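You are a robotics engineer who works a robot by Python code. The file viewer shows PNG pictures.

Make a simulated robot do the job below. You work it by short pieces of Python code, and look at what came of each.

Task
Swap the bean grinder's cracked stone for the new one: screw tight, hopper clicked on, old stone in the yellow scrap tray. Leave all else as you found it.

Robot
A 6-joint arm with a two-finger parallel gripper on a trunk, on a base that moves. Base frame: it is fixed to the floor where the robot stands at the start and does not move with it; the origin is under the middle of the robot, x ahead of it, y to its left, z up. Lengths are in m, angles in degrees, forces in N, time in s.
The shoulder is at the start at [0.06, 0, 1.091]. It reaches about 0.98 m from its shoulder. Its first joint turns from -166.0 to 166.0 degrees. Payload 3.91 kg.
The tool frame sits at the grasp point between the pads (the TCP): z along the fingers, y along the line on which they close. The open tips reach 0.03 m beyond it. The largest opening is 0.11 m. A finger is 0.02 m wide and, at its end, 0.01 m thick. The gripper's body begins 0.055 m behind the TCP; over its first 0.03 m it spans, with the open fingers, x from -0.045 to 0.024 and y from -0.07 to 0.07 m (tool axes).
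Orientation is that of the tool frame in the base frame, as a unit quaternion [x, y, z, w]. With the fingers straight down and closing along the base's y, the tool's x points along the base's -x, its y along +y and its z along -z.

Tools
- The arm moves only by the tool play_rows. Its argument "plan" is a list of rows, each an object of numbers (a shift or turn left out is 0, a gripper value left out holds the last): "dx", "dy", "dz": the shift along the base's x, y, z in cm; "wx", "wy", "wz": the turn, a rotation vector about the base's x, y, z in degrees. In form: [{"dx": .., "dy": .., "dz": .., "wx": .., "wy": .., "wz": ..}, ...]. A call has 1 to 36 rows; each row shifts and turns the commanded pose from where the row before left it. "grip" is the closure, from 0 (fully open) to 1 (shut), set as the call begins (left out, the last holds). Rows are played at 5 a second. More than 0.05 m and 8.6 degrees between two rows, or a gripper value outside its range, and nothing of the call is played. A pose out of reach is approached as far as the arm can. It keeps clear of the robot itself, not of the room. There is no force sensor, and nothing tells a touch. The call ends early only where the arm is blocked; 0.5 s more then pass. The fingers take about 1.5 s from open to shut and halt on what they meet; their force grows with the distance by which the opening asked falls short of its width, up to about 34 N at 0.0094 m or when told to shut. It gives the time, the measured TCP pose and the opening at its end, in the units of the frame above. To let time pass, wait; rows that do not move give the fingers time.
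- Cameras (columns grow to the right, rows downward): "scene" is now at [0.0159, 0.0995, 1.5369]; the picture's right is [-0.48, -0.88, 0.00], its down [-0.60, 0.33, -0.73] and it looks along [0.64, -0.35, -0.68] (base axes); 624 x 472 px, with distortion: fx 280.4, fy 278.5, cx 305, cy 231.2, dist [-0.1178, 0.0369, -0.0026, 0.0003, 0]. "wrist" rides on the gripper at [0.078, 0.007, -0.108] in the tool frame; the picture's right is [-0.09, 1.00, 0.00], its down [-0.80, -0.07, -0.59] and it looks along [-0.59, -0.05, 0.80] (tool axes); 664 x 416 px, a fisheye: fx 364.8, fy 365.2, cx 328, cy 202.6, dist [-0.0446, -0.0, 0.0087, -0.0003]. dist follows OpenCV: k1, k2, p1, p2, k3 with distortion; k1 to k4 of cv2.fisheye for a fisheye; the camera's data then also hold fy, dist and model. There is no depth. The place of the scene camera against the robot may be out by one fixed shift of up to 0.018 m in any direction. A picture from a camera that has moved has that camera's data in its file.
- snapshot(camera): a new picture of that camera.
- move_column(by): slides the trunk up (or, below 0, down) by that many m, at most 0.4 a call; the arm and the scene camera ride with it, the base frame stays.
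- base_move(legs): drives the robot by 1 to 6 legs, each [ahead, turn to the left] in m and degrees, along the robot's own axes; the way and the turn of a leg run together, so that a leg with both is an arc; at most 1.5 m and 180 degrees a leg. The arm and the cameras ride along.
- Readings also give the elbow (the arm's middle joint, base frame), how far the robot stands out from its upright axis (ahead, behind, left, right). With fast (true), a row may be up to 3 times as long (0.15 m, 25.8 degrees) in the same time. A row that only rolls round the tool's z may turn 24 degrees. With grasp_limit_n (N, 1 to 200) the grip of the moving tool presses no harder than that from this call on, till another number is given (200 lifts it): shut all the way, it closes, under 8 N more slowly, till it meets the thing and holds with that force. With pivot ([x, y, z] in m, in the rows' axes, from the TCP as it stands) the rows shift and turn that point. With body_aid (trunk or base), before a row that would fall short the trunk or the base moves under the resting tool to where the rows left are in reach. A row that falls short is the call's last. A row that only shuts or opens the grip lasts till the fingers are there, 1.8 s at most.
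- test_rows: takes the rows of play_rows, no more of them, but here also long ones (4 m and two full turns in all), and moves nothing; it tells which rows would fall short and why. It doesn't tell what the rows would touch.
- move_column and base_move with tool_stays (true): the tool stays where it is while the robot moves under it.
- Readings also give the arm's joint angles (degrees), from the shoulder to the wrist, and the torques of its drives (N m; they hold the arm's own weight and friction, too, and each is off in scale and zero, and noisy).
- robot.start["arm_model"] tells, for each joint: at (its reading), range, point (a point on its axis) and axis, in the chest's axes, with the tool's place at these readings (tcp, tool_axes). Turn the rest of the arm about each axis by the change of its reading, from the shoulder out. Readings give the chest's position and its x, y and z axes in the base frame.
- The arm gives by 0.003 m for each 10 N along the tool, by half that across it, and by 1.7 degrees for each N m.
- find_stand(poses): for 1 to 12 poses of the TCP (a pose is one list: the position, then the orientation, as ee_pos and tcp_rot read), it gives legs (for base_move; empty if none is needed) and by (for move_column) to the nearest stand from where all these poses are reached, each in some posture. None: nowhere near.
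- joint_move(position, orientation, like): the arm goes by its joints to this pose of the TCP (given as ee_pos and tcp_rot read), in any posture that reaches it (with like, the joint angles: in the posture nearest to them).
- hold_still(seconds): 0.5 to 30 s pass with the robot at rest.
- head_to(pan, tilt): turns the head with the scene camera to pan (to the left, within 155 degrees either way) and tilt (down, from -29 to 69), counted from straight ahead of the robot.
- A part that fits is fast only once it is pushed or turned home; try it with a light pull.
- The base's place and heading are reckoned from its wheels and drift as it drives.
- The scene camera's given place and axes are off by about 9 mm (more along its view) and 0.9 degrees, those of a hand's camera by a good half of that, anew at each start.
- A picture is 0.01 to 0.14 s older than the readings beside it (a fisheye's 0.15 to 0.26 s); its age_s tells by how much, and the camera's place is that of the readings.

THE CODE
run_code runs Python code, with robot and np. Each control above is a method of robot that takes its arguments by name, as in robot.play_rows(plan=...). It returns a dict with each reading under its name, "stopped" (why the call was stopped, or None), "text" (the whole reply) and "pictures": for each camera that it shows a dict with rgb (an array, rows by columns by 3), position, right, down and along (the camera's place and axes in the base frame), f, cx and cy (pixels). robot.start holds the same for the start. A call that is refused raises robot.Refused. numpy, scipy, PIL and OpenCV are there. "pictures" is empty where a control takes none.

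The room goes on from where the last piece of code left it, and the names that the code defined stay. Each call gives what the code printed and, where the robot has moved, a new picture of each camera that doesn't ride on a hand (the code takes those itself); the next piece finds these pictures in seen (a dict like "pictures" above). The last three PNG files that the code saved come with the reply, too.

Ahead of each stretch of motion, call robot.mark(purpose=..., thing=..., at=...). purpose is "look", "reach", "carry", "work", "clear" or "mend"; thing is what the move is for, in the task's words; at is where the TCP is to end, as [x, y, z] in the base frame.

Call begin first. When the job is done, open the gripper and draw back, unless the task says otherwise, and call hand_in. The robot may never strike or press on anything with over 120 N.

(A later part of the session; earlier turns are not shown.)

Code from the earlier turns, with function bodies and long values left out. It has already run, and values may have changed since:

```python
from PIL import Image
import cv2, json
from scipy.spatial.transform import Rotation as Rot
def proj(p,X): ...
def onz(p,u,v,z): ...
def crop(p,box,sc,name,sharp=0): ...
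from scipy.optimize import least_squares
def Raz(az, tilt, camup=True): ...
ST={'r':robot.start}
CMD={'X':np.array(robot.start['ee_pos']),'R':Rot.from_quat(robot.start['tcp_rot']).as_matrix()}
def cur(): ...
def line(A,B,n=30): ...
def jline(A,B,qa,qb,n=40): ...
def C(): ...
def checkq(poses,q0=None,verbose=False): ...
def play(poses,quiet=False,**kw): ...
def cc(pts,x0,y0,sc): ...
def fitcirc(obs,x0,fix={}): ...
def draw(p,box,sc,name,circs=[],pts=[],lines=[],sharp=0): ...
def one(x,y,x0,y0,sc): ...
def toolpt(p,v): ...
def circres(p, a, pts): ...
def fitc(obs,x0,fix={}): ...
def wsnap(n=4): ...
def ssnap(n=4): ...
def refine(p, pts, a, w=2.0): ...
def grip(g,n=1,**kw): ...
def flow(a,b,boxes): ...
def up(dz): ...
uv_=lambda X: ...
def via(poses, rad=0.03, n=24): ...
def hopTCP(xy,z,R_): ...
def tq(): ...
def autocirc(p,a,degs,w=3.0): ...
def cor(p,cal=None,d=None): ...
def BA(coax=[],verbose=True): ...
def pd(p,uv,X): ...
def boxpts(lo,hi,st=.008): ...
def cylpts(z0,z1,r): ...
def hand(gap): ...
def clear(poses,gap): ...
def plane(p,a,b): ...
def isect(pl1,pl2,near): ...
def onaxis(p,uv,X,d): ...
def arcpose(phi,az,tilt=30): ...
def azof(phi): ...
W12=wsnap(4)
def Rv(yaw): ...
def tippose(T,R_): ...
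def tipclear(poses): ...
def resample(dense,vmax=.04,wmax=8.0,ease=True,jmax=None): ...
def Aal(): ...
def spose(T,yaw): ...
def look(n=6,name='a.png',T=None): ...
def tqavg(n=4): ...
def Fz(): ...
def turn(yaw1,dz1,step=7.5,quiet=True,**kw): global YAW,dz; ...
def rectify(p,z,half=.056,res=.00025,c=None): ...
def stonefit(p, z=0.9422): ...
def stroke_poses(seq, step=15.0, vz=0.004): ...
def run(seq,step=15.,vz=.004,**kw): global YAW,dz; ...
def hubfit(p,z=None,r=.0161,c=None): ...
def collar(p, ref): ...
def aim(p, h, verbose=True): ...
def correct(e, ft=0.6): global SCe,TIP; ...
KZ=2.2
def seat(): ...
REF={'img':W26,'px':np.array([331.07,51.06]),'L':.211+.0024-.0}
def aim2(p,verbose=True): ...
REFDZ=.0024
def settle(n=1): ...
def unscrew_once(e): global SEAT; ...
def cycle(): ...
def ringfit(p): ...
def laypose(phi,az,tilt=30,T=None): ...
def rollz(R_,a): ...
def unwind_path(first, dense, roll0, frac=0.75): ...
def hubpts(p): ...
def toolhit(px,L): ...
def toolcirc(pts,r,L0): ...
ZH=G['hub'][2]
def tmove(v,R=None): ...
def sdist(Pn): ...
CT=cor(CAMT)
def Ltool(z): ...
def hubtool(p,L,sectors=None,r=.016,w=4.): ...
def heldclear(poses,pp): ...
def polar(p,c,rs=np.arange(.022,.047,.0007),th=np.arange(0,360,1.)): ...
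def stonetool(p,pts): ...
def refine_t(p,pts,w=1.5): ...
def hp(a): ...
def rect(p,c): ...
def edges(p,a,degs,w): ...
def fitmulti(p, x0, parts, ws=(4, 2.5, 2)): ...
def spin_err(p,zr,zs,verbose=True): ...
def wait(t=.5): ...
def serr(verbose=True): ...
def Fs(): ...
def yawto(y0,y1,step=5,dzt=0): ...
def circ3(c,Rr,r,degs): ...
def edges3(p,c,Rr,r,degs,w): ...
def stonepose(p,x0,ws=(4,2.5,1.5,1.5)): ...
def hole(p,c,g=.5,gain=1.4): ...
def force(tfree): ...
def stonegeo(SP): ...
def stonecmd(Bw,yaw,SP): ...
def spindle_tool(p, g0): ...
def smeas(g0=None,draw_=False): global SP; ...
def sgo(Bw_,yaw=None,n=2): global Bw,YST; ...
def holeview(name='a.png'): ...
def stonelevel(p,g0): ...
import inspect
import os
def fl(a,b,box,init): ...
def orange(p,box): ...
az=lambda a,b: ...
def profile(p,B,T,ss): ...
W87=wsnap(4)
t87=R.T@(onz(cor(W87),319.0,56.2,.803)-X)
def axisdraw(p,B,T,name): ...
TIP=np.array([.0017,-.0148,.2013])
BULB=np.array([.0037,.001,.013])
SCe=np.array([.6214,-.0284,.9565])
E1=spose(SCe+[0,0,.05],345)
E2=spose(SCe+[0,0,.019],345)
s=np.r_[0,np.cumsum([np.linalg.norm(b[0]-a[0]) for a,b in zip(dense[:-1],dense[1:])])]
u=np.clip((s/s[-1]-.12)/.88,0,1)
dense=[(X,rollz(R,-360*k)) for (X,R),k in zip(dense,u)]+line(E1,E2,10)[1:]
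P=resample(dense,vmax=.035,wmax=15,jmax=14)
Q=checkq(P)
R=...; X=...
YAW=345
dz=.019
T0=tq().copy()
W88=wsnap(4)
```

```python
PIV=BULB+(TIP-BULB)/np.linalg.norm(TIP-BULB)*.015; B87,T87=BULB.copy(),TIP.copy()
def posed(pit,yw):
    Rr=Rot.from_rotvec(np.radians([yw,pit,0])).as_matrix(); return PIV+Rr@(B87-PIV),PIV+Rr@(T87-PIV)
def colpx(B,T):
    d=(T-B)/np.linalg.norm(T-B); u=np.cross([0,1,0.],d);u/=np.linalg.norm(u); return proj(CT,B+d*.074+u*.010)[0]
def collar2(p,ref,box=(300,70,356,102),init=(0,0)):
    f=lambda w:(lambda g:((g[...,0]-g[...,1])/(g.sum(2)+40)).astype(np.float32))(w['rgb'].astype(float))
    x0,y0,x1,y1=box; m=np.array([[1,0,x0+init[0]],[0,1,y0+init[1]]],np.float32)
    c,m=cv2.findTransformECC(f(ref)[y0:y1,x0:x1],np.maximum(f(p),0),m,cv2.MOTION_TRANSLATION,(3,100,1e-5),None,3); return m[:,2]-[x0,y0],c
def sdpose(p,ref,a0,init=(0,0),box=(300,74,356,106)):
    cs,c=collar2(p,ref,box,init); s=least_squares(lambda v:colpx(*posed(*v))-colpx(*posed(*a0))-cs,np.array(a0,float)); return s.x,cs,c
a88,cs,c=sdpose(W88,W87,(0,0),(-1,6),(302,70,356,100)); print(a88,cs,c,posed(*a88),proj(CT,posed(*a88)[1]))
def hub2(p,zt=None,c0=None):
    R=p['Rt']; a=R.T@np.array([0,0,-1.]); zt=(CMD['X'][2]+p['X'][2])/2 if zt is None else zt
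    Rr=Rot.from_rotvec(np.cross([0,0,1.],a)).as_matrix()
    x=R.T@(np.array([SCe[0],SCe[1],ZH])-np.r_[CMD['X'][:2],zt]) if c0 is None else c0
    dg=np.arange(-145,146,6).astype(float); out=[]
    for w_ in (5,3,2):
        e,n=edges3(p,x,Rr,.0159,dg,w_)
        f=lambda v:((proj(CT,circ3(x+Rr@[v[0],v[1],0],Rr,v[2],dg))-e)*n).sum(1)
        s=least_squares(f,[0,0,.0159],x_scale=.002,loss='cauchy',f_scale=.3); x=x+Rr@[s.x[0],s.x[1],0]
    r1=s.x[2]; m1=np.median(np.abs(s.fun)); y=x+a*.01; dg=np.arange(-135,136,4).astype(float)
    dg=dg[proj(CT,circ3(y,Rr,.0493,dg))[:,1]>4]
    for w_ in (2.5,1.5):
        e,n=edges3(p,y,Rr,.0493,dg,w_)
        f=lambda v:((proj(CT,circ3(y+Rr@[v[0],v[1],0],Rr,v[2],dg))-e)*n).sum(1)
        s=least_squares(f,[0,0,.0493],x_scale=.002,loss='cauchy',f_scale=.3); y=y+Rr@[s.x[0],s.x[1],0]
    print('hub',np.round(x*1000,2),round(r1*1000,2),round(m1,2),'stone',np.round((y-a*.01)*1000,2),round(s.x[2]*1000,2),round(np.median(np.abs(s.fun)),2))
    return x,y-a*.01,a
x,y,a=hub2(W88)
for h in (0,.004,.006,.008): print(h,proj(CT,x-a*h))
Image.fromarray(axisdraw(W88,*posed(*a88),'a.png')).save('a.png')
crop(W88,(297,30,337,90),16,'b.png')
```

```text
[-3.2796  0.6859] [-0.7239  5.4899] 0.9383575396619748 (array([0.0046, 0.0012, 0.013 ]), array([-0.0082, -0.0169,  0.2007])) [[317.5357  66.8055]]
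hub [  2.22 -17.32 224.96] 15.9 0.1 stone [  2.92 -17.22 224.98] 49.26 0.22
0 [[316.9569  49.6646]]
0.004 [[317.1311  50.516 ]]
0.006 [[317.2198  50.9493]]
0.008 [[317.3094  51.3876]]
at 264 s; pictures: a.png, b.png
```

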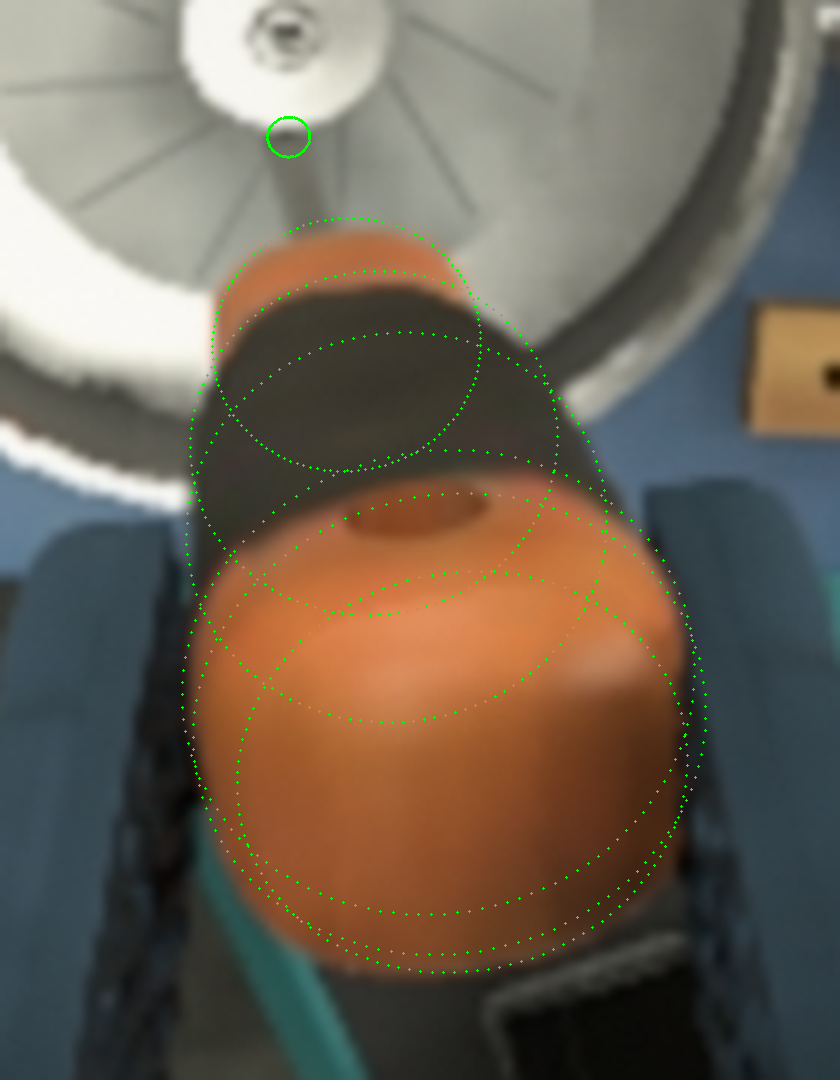

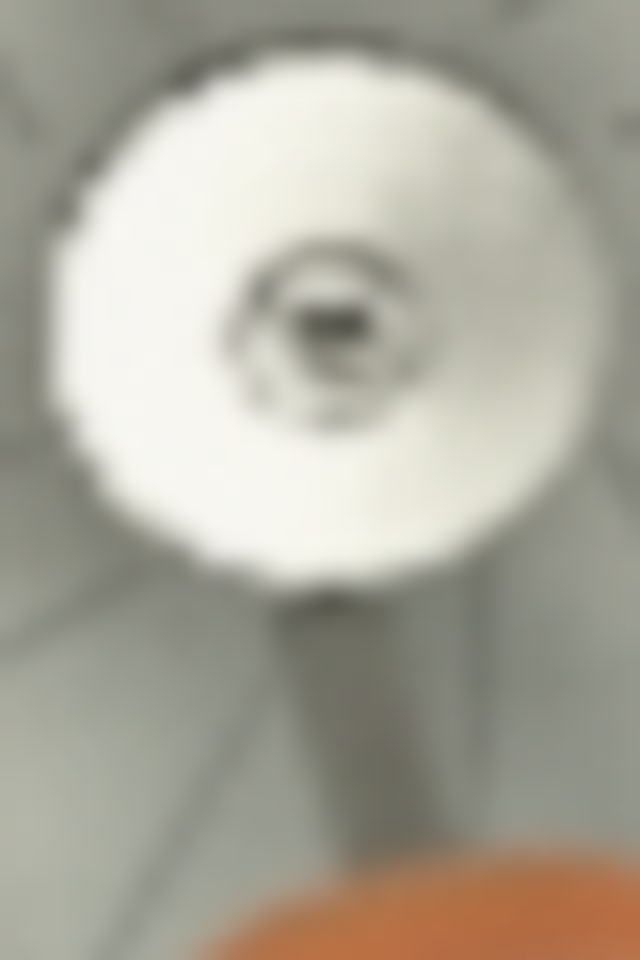

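```python
BULB,TIP=posed(*a88); AREF=a88.copy(); WREF=W88
hw=CMD['X']+CMD['R']@(.75*x+.25*y); print(hw, cur()[0]+cur()[1]@x)
SCe[:2]=hw[:2]+.3*(cur()[0]-CMD['X'])[:2]; print(SCe)
E=spose(SCe+[0,0,.012],345); P=resample(line(C(),E),vmax=.006,wmax=1.5); checkq(P)
robot.mark(purpose='reach',thing='screw',at=list(E[0]))
play(P+[P[-1]]*2); dz=.012
def aim3(p,pic=True):
    global AP
    AP,cs,c=sdpose(p,WREF,AREF,(0,0),(302,76,356,106)); B,T=posed(*AP)
    x,y,a=hub2(p); h=.75*x+.25*y; e=h-T; gap=e@a; e=e-a*gap; ew=p['Rt']@e
    print('collar',np.round(cs,2),round(c,3),'T',np.round(T*1000,1),'px',np.round(proj(CT,T)[0],1),'tip over hub',round(gap*1000,1),'err tool',np.round(e*1000,2),'world',np.round(ew*1000,2))
    if pic:
        q=dict(CT); q['rgb']=p['rgb']; u=np.round(proj(CT,T)[0]).astype(int); box=(u[0]-22,u[1]-26,u[0]+22,u[1]+22)
        crop(p,box,18,'a.png'); im=np.array(Image.open('a.png')); draw(q,box,18,'a.png',pts=[T,h-a*gap]); Image.fromarray(np.hstack([im,np.array(Image.open('a.png'))])).save('a.png')
    return ew,B,T
W89=wsnap(4); ew,B_,T_=aim3(W89)
```

```text
[ 0.6224 -0.0282  0.9517] [ 0.6214 -0.0264  0.9531]
[ 0.6223 -0.0279  0.9565]
n 5 joint margin 7.7 ik err 0.0 max step [0.2 0.5 1.1 0.6 1.6 0.5] end [   0.1   22.1   85.3   -6.7   70.5 -163. ]
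t 265.4 stop None X [ 0.6172 -0.0231  1.1708] err mm [-0.4  1.1  0.8] rot err [ 0.12  0.12 -0.32] gap 0.0317 
  q [0.1, 22.0, 0.0, 85.3, -6.6, 70.6, -162.8] tq [-0.42, -20.93, 0.4, -8.58, -0.13, -0.16, 0.09] chest z 1.091
hub [ -9.14 -17.94 217.15] 15.9 0.1 stone [ -8.33 -17.73 217.22] 49.3 0.34
collar [ 0.01 -0.02] 0.998 T [ -8.2 -16.9 200.7] px [317.6  66.8] tip over hub 16.5 err tool [0.3  0.52 0.07] world [ 0.15 -0.58  0.  ]
at 265 s; pictures: scene, a.png
```

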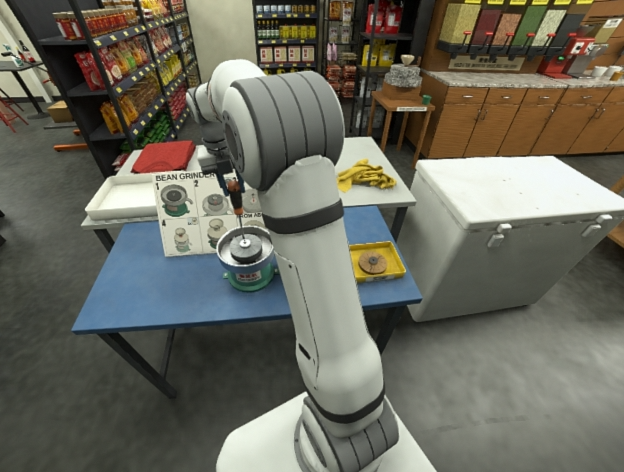

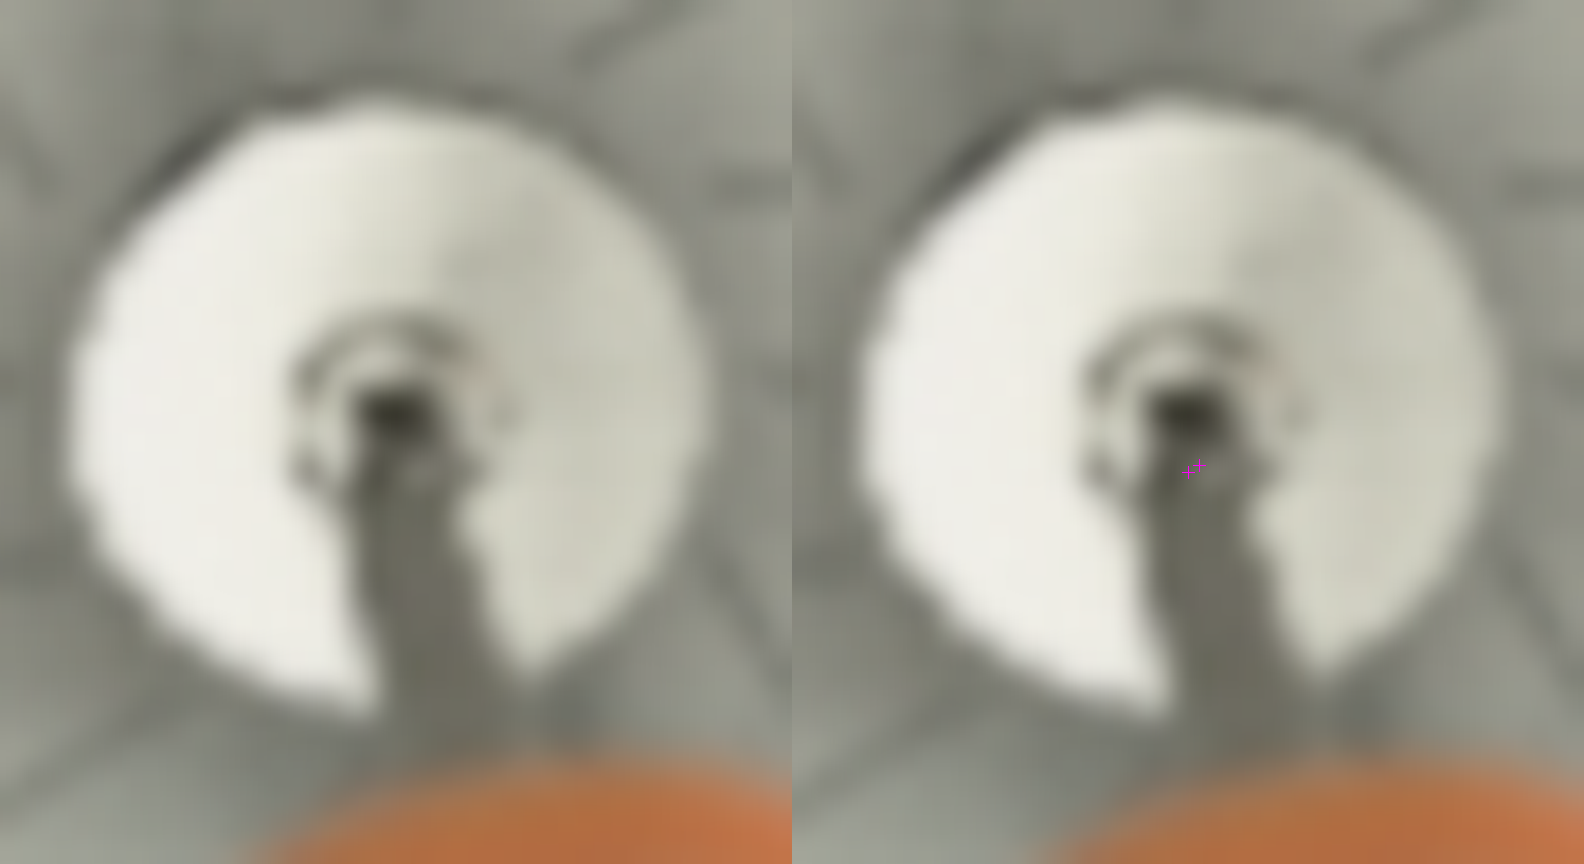

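```python
for nm in ('W12','W15','W16','W17','W18'):
    cs=collar(REF['img'],globals()[nm]); print(nm,'->REF',np.round(cs,2))
print(collar2(REF['img'],W12,(314,72,366,104),(-5,0)))
crop(W12,(331,45,351,70),24,'t1.png');crop(W87,(309,47,329,72),24,'t2.png');crop(W88,(307,58,327,83),24,'t3.png');crop(REF['img'],(321,43,341,68),24,'t4.png')
Image.fromarray(np.hstack([np.array(Image.open(f't{i}.png')) for i in (1,2,3,4)])).save('a.png')
for i in (1,2,3,4): os.remove(f't{i}.png')
print(proj(CT,T_),proj(CT,T_+a*.0066), toolhit(REF['px'],.2134))
```

```text
W12 ->REF [-5.28 -2.44]
W15 ->REF [ 0.63 -1.2 ]
W16 ->REF [ 0.57 -1.19]
W17 ->REF [ 0.55 -1.28]
W18 ->REF [ 0.62 -1.26]
(array([-5.3189, -2.5089]), 0.756795640067563)
[[317.5508  66.7573]] [[317.242   64.9632]] [ 0.0024 -0.0043  0.2134]
at 265 s; pictures: a.png
```

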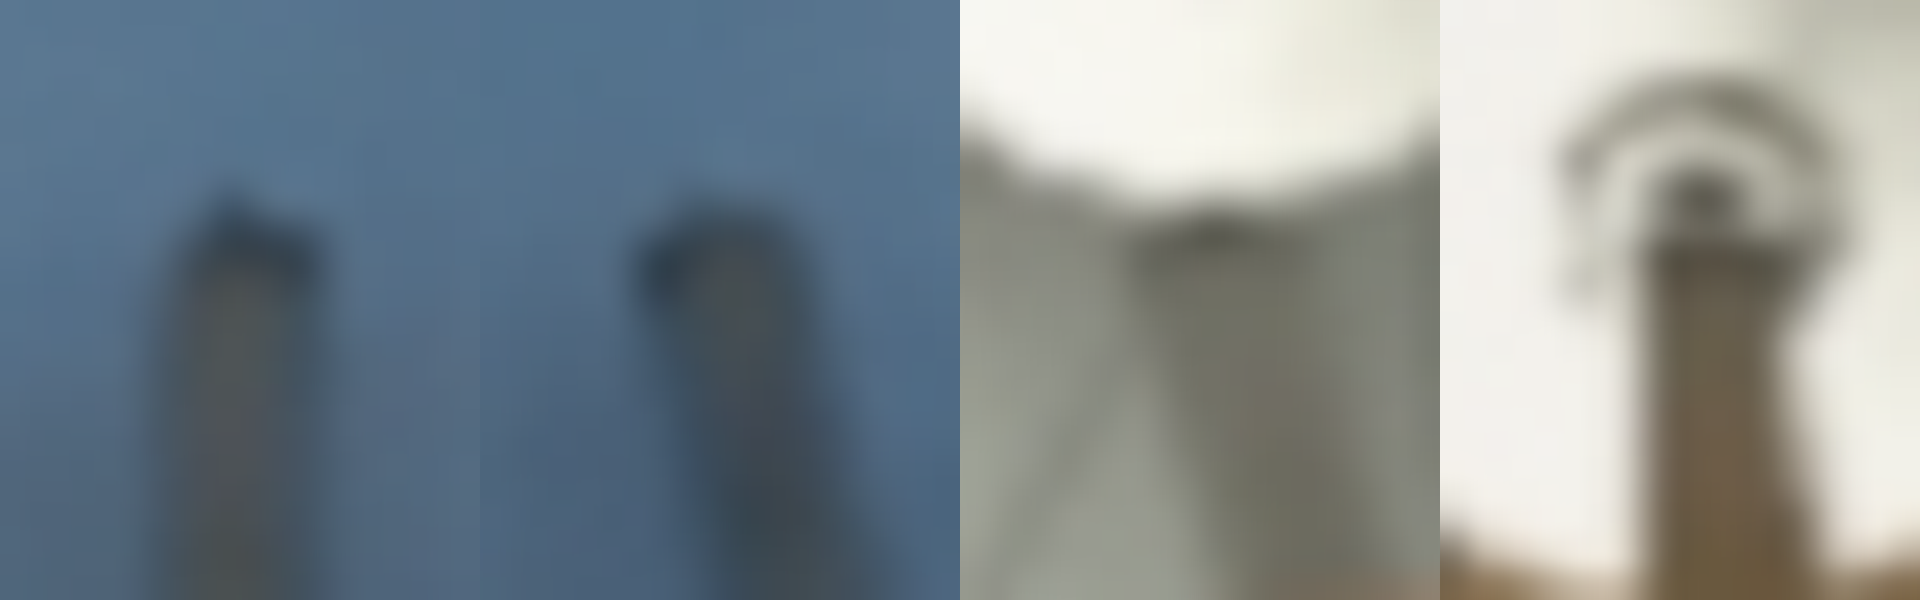

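```python
T87=T87+[.0002,-.0004,0]; BULB,TIP=posed(*AREF)
SCe[:2]+=ew[:2]*.8
T0=(T0+tq())/2
robot.mark(purpose='work',thing='screw',at=list(spose(SCe,75)[0]))
run([(345,.009),(343,.0045),(335,.002),(335,.002),(335,.002)],step=8,vz=.002); print('seat',seat())
W90=wsnap(4); _=aim3(W90)
```

```text
yaw 335 dz 0.002 tq [ 0.16  0.86  0.53 -0.2  -0.06 -0.04] F 1.5 err [0.4 2.  2.2] [ 0.13  0.07 -0.1 ] gap 0.0317 j7 -152.7 t 267.3 chest 1.091
seat 0.002681818181818182
hub [ -8.58 -18.44 207.79] 15.96 0.13 stone [ -7.56 -18.22 207.88] 49.19 0.34
collar [ 0.01 -0.3 ] 0.997 T [ -7.5 -17.2 200.8] px [317.1  66. ] tip over hub 7.2 err tool [-0.4  -0.49 -0.07] world [-0.16  0.62  0.  ]
at 267 s; pictures: scene, a.png
```

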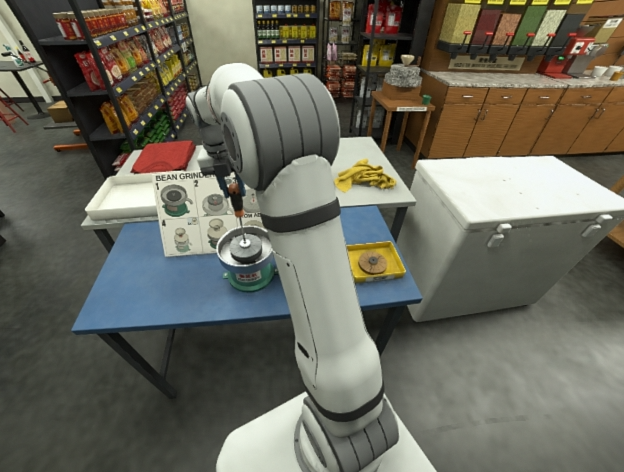

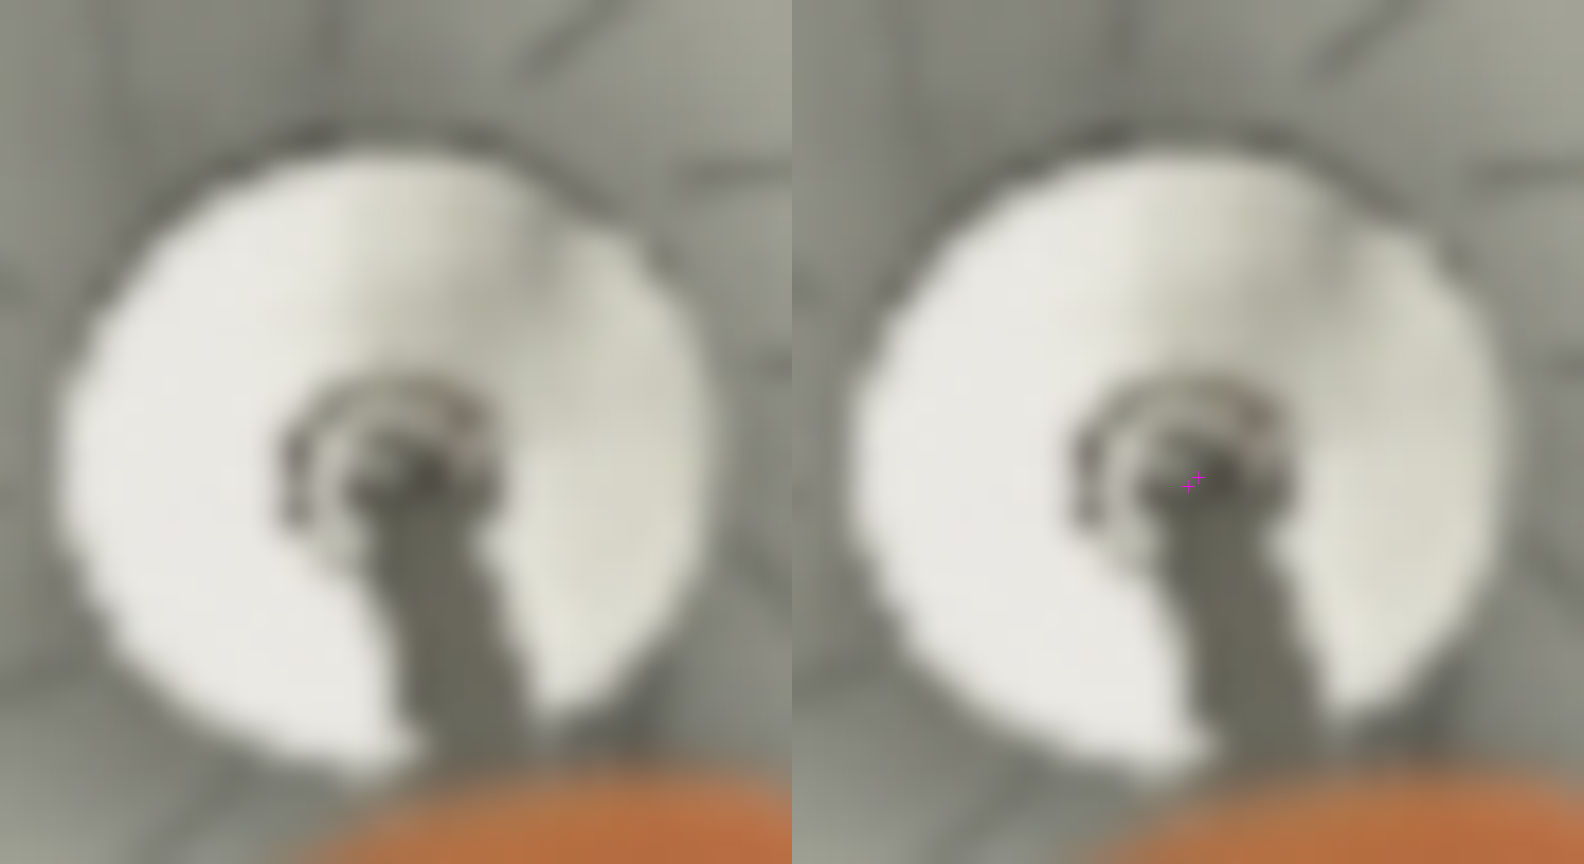

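```python
SCe[:2]+=np.array([-.0001,.0003])
run([(320,-.0005),(245,-.001),(245,-.001),(245,-.001)],step=12,vz=.002); print('seat',seat())
W91=wsnap(4); _=aim3(W91)
```

```text
yaw 245 dz -0.001 tq [-0.4   1.82  2.44  0.18  0.5   0.01] F 5.0 err [-2.3  0.7  4.4] [-0.24 -0.34  0.07] gap 0.0317 j7 -66.5 t 269.6 chest 1.091
seat 0.0012727272727272726
hub [ -7.44 -17.21 206.08] 16.0 0.11 stone [ -7.06 -17.37 206.09] 48.83 0.2
collar [ 0.13 -0.57] 0.997 T [ -7.  -17.  200.8] px [317.3  65.5] tip over hub 5.3 err tool [0.01 0.2  0.02] world [-0.19  0.07 -0.  ]
at 270 s; pictures: scene, a.png
```

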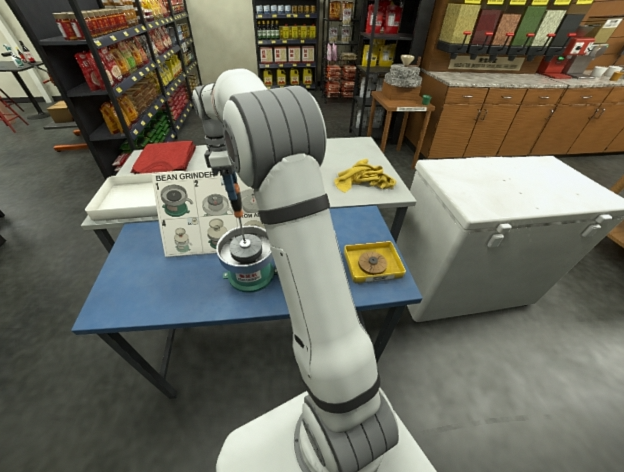

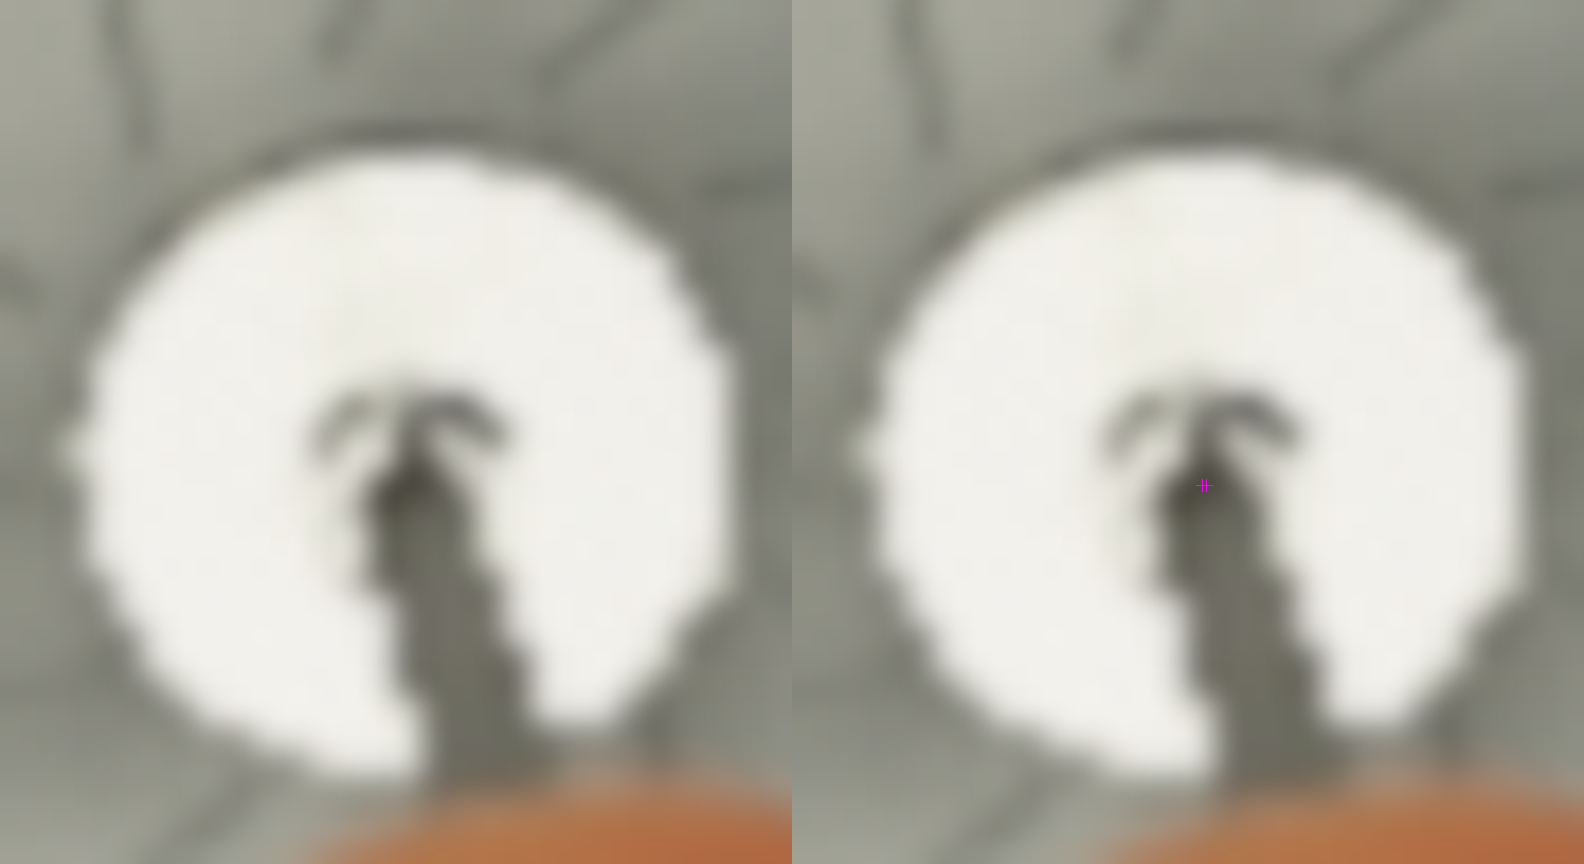

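```python
LOG=[]
def rec(tag):
    X,R=cur(); e=np.degrees(Rot.from_matrix(R@CMD['R'].T).as_rotvec())[2]
    LOG.append((tag,round(YAW),dz,round(float((X+R@TIP)[2]-SCe[2]),4),Fz(),round(float(tq()[5]),2),round(float(e),2))); print(LOG[-1])
def back(S):
    run([(YAW+2,dz+.003),(YAW+2,S+.0075),(325,S+.0075),(345,S+.0075),(345,S+.0075),(345,S+.0075)],step=21,vz=.0045)
run([(75,-.0018),(75,-.0018)],step=15); rec('s1')
W92=wsnap(4); _=aim3(W92,False)
SEAT=.0018
back(SEAT); rec('h')
W93=wsnap(4); ew,B_,T_=aim3(W93)
```

```text
yaw 75 dz -0.0018 tq [-0.14  6.29  3.3   0.08 -0.04  0.01] F 10.2 err [-1.4  2.6  3.7] [ 0.08 -0.2   0.03] gap 0.0317 j7 99.7 t 272.4 chest 1.0917
('s1', 75, -0.0018, 0.0019, 10.2, 0.12, 0.03)
hub [ -7.85 -18.02 204.84] 15.68 0.13 stone [ -7.83 -18.   204.85] 49.19 0.27
collar [ 0.1  -0.34] 0.995 T [ -7.4 -17.1 200.8] px [317.2  65.9] tip over hub 4.2 err tool [-0.15 -0.54 -0.07] world [-0.57 -0.01  0.  ]
yaw 345 dz 0.0093 tq [ 0.15  0.64 -0.21  0.01  0.02  0.  ] F 0.3 err [-1.5  1.4  0.4] [-0.25 -0.02 -0.09] gap 0.0316 j7 -162.7 t 276.2 chest 1.0904
('h', 345, 0.0093, 0.0097, 0.3, 0.11, -0.09)
hub [ -8.57 -19.71 214.14] 15.84 0.13 stone [ -7.99 -19.34 214.22] 49.22 0.3
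collar [ 0.02 -0.18] 0.998 T [ -7.7 -17.2 200.8] px [317.1  66.3] tip over hub 13.6 err tool [ 0.18 -1.02 -0.09] world [ 0.44  0.95 -0.  ]
at 276 s; pictures: scene, a.png
```

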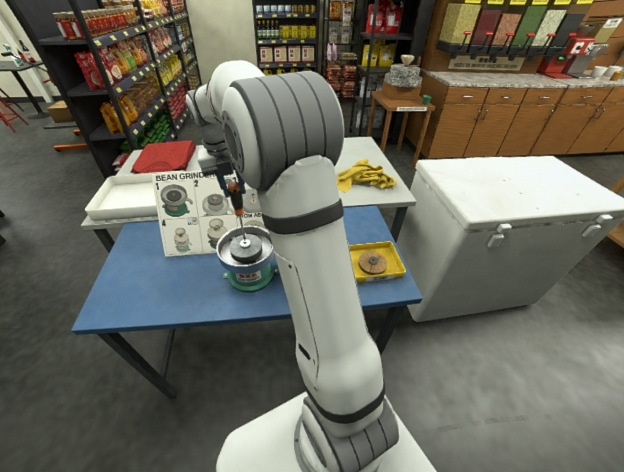

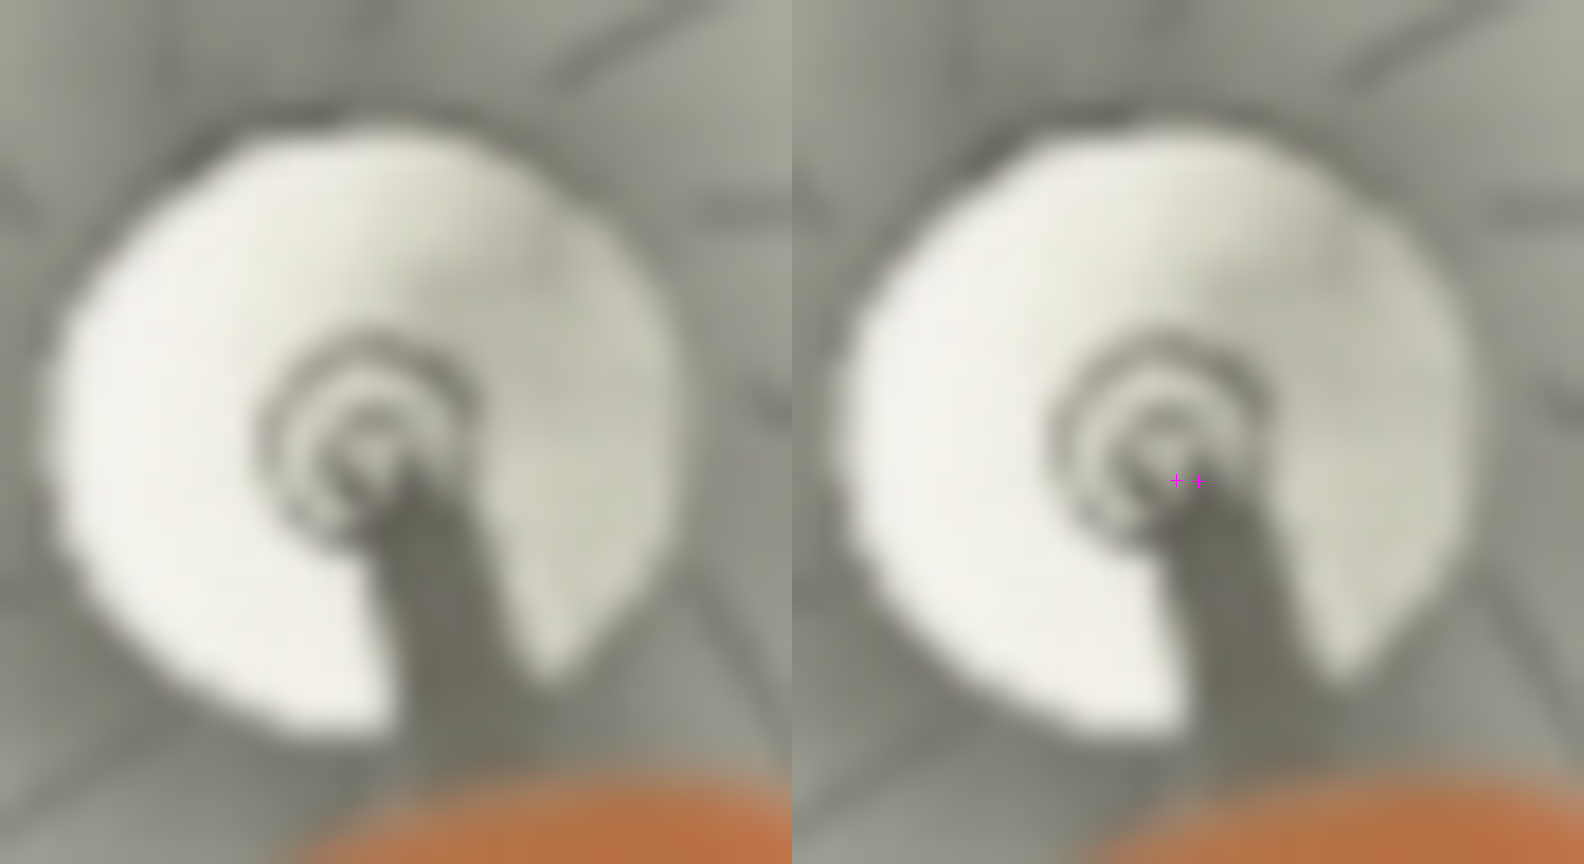

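```python
HP={}
def retip():
    global BULB,TIP
    BULB,TIP=posed(*AP)
def fix(ew,k=.75):
    # move the aim by the seen error; the tip's new place in the hand is taken over without a jump
    global SCe
    old=CMD['X']+CMD['R']@TIP; retip(); new=CMD['X']+CMD['R']@TIP
    SCe[:2]+=(new-old)[:2]+k*ew[:2]; print('SCe',SCe)
def enter(S,yaw=330): return [(345,S+.0045),(344,S+.0015),(341,S-.001),(yaw,S-.003)]
def stroke(n,ew):
    global SEAT
    fix(ew)
    run(enter(SEAT)+[(75,SEAT-.0042),(75,SEAT-.0042)],step=15,vz=.0035); rec(f's{n}')
    p=wsnap(2); HP[f'e{n}']=p; e,_,_=aim3(p,False); ok=np.linalg.norm(e)<.0013
    if ok: SEAT-=.0006
    back(SEAT); p=wsnap(4); HP[f'h{n}']=p; e,_,_=aim3(p); return e,ok
for n in (2,3):
    ew,ok=stroke(n,ew)
    if not ok: break
```

```text
SCe [ 0.6229 -0.0275  0.9565]
yaw 75 dz -0.0024 tq [ 0.22  5.3   2.3   0.26 -0.1   0.01] F 7.9 err [0.6 3.  2.7] [-0.02  0.03 -0.07] gap 0.0316 j7 100.1 t 280.7 chest 1.0925
('s2', 75, -0.0024, 0.0003, 7.9, 0.12, -0.07)
hub [ -8.98 -18.25 203.66] 15.66 0.13 stone [ -8.96 -18.28 203.66] 49.26 0.37
collar [-0.1   0.46] 0.993 T [ -8.8 -17.5 200.7] px [316.9  67.5] tip over hub 3.1 err tool [ 0.04 -0.45 -0.04] world [-0.43  0.16 -0.  ]
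yaw 345 dz 0.0087 tq [ 0.01  0.83 -0.05 -0.06 -0.02  0.02] F 0.7 err [-0.2  0.4 -0.4] [-0.17 -0.01 -0.08] gap 0.0316 j7 -162.8 t 284.8 chest 1.0911
hub [ -9.03 -18.54 213.26] 15.86 0.16 stone [ -8.59 -18.11 213.33] 49.32 0.28
collar [-0.01  0.48] 0.998 T [ -8.9 -17.4 200.7] px [317.   67.6] tip over hub 12.6 err tool [0.79 0.21 0.07] world [ 0.71 -0.41  0.  ]
SCe [ 0.6223 -0.0274  0.9565]
yaw 75 dz -0.003 tq [-0.59  4.87  3.57  0.2   0.22  0.01] F 9.3 err [-0.8  1.9  4.3] [ 0.05 -0.2  -0.07] gap 0.0316 j7 99.5 t 289.5 chest 1.0911
('s3', 75, -0.0029999999999999996, 0.0013, 9.3, 0.12, -0.07)
hub [-10.03 -18.38 203.76] 15.69 0.09 stone [-10.07 -18.49 203.74] 49.32 0.22
collar [-0.23  0.98] 0.994 T [ -9.7 -17.8 200.6] px [316.6  68.6] tip over hub 3.3 err tool [-0.06 -0.28 -0.03] world [-0.28  0.02 -0.  ]
yaw 345 dz 0.0081 tq [ 0.26  0.52 -0.03  0.03 -0.01  0.01] F 0.4 err [-0.4  1.5 -0.2] [-0.15  0.13 -0.33] gap 0.0316 j7 -162.4 t 293.4 chest 1.0911
hub [ -9.93 -17.95 212.71] 15.97 0.12 stone [ -8.99 -17.56 212.82] 49.52 0.32
collar [-0.06  1.11] 0.998 T [-10.  -17.6 200.6] px [316.9  68.8] tip over hub 12.1 err tool [1.16 0.93 0.18] world [ 0.88 -1.21 -0.  ]
at 293 s; pictures: scene, a.png
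```

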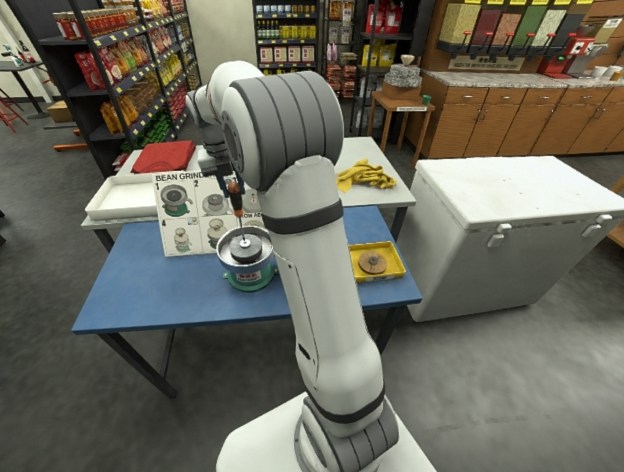

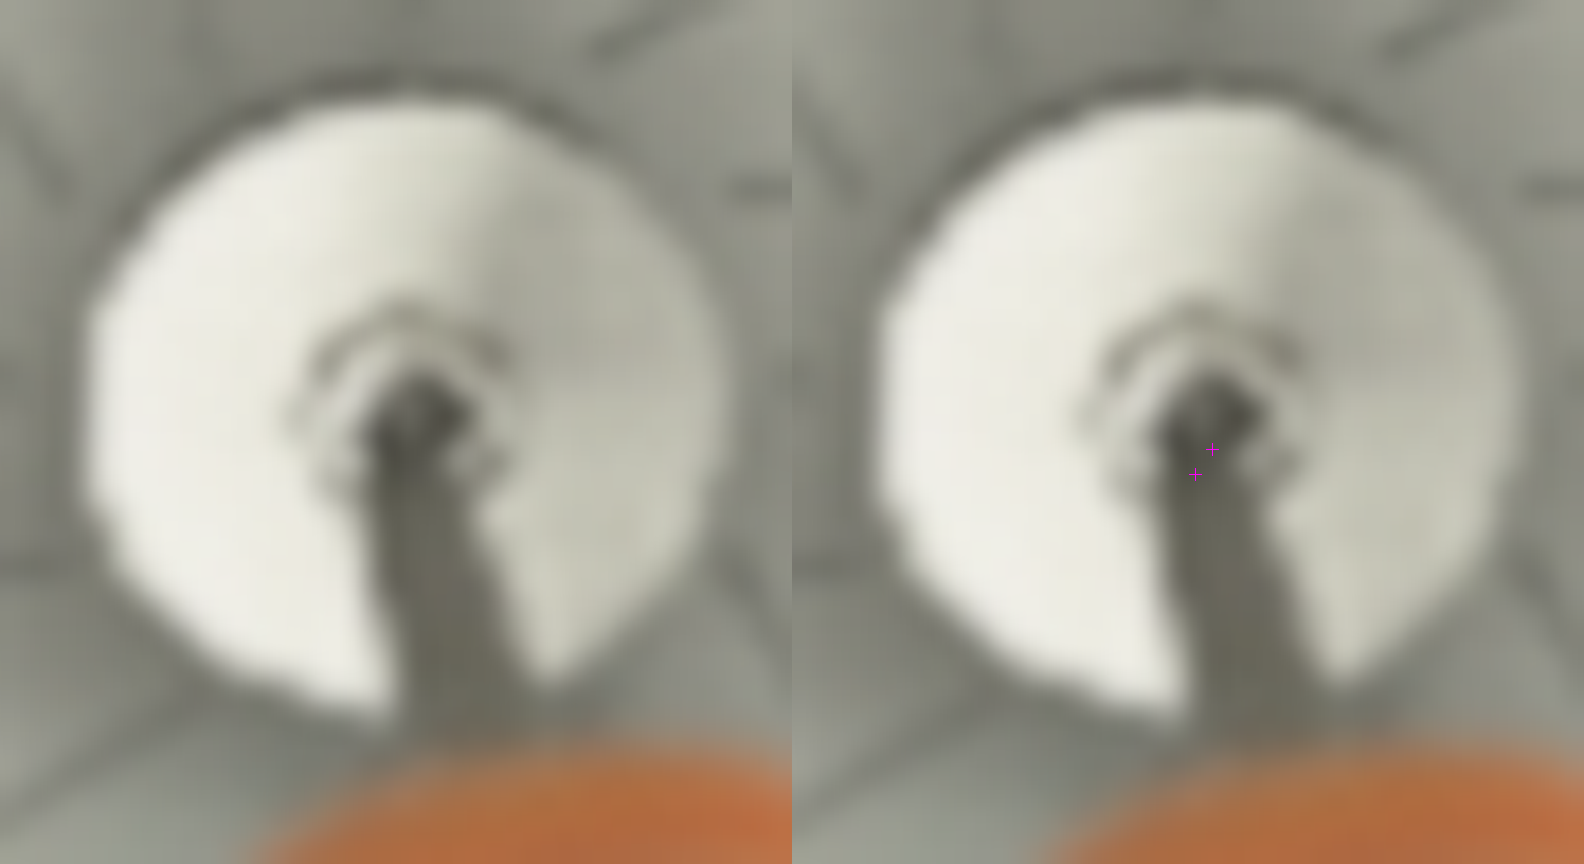

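```python
def run2(seq,dp,step=15.,vz=.0035):
    # as run, while the screwdriver's pitch in the fingers is led back by dp degrees over the turning part
    global YAW,dz,BULB,TIP,AP
    P=[];y0,z0=YAW,dz; ya=min(YAW,330.); ye=seq[-1][0]
    for y,z in seq:
        n=max(1,int(np.ceil(max(abs(y-y0)/step,abs(z-z0)/vz))))
        for u in np.arange(1,n+1)/n:
            yy=y0+(y-y0)*u; BULB,TIP=posed(AP[0]+dp*np.clip((ya-yy)/(ya-ye),0,1),AP[1]); P.append(spose(SCe+[0,0,z0+(z-z0)*u],yy))
        y0,z0=y,z
    r=play(P,quiet=True,fast=True); YAW,dz=seq[-1]; AP=AP+[dp,0]; return r
def stroke(n,ew,dp=0):
    global SEAT
    fix(ew,.65)
    run2(enter(SEAT)+[(75,SEAT-.0042),(75,SEAT-.0042)],dp); rec(f's{n}'); print('cmd tip',TIP,'gap',ST['r']['finger_gap'])
    p=wsnap(2); HP[f'e{n}']=p; e,_,_=aim3(p,False); ok=np.linalg.norm(e)<.0013
    if ok: SEAT-=.0006
    retip(); back(SEAT); p=wsnap(4); HP[f'h{n}']=p; e,_,_=aim3(p); return e,ok
for n in (4,5):
    ew,ok=stroke(n,ew,1.3)
    if not ok: break
```

```text
SCe [ 0.6219 -0.0277  0.9565]
('s4', 75, -0.0035999999999999995, -0.0002, 10.4, 0.09, 0.03)
cmd tip [-0.0061 -0.0176  0.2008] gap 0.0312
hub [ -6.73 -17.14 203.04] 15.74 0.09 stone [ -6.75 -17.16 203.04] 49.25 0.33
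collar [ 0.3  -0.65] 0.995 T [ -6.9 -16.7 200.9] px [317.6  65.3] tip over hub 2.2 err tool [ 0.27 -0.26 -0.01] world [-0.19  0.33  0.  ]
yaw 345 dz 0.0075 tq [-0.12  0.54 -0.17 -0.    0.02  0.01] F 0.2 err [ 1.1  2.6 -1.8] [-0.03  0.08  0.03] gap 0.0312 j7 -163.0 t 301.7 chest 1.0914
hub [ -7.1  -17.68 211.52] 15.93 0.07 stone [ -6.59 -17.48 211.57] 49.4 0.32
collar [ 0.43 -0.52] 0.996 T [ -7.1 -16.5 200.9] px [317.9  65.6] tip over hub 10.7 err tool [ 0.79 -0.13  0.03] world [ 0.8  -0.08  0.  ]
SCe [ 0.6221 -0.0279  0.9565]
('s5', 75, -0.0042, -0.0017, 10.7, 0.04, 0.45)
cmd tip [-0.0032 -0.0165  0.2011] gap 0.0312
hub [ -4.01 -16.14 202.21] 15.77 0.15 stone [ -3.67 -16.45 202.2 ] 49.38 0.38
collar [ 0.87 -2.05] 0.992 T [ -4.4 -15.5 201.1] px [318.7  62.5] tip over hub 1.1 err tool [ 0.56 -0.6  -0.03] world [-0.44  0.7  -0.  ]
yaw 345 dz 0.0069 tq [-0.35  0.66  0.42 -0.06  0.02 -0.02] F 1.2 err [-0.6  2.5 -1.6] [0.19 0.23 0.27] gap 0.0312 j7 -163.8 t 310.2 chest 1.0915
hub [ -4.99 -15.09 211.34] 15.93 0.12 stone [ -4.59 -14.7  211.39] 49.46 0.27
collar [ 0.75 -1.93] 0.994 T [ -4.6 -15.7 201.1] px [318.5  62.8] tip over hub 10.2 err tool [0.17 1.61 0.14] world [-0.24 -1.6   0.  ]
at 310 s; pictures: scene, a.png
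```

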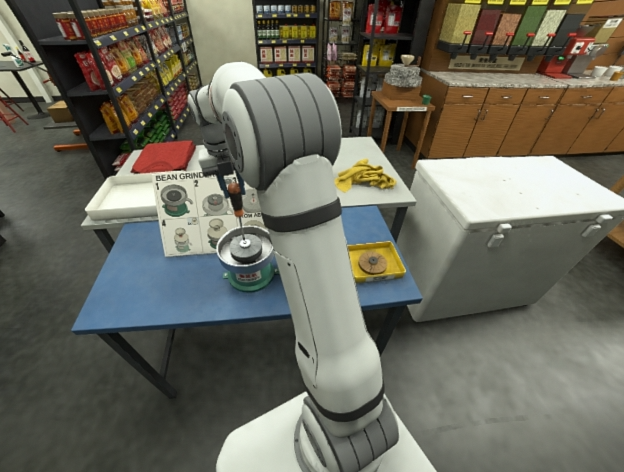

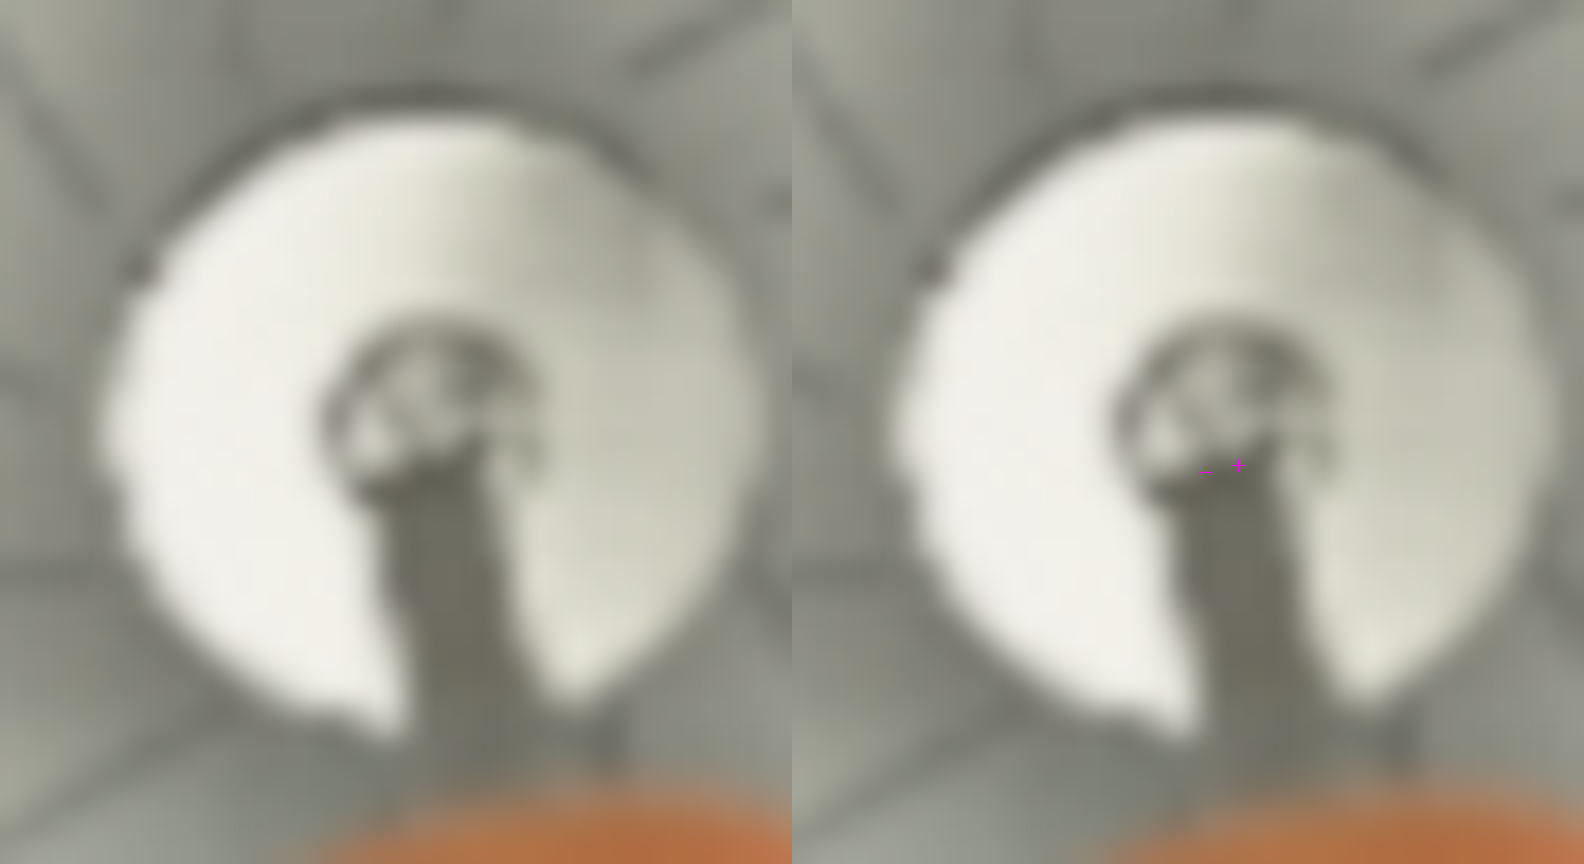

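```python
def stroke_seg(n,ew,ends,press=.0045,lim=.22):
    global SEAT
    fix(ew,.65); first=True; y0=345
    for y in ends:
        zz=SEAT-press+.0006-.0006*(345-y)/270
        run2((enter(SEAT) if first else [])+[(y,zz)],0); first=False; rec(f's{n}')
        if abs(tq()[5]-.1)>lim: print('torque rose'); return None,False
    p=wsnap(2); HP[f'e{n}']=p; e,_,_=aim3(p,False); ok=np.linalg.norm(e)<.0015
    if ok: SEAT-=.0006
    retip(); back(SEAT); p=wsnap(4); HP[f'h{n}']=p; e,_,_=aim3(p); return e,ok
def run2(seq,dp,step=15.,vz=.0035):
    global YAW,dz
    r=play(stroke_poses(seq,step,vz),quiet=True,fast=True); YAW,dz=seq[-1]; return r
ew,ok=stroke_seg(6,ew,[210,75],press=.0048); print(SEAT,ok)
```

```text
SCe [ 0.6218 -0.0286  0.9565]
('s6', 210, -0.0050999999999999995, -0.0012, 10.8, 0.11, 0.3)
('s6', 75, -0.005399999999999999, -0.0017, 12.0, 0.06, 0.59)
hub [ -4.02 -15.89 201.66] 15.83 0.1 stone [ -3.73 -15.99 201.67] 49.3 0.33
collar [ 0.96 -2.06] 0.992 T [ -4.4 -15.4 201.1] px [318.9  62.5] tip over hub 0.6 err tool [ 0.52 -0.5  -0.02] world [-0.35  0.63 -0.  ]
yaw 345 dz 0.0063 tq [ 0.64 -0.23  0.46 -0.03 -0.14 -0.02] F 0.4 err [ 0.5  1.4 -0.5] [-0.    0.04  0.51] gap 0.0312 j7 -164.1 t 318.8 chest 1.0913
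hub [ -4.8  -16.92 211.17] 15.9 0.1 stone [ -3.95 -16.32 211.26] 49.61 0.39
collar [ 0.8  -1.83] 0.994 T [ -4.8 -15.7 201.1] px [318.6  63. ] tip over hub 10.2 err tool [ 0.71 -0.22  0.01] world [ 0.75  0.04 -0.  ]
-0.0011999999999999997 True
at 319 s; pictures: scene, a.png
```

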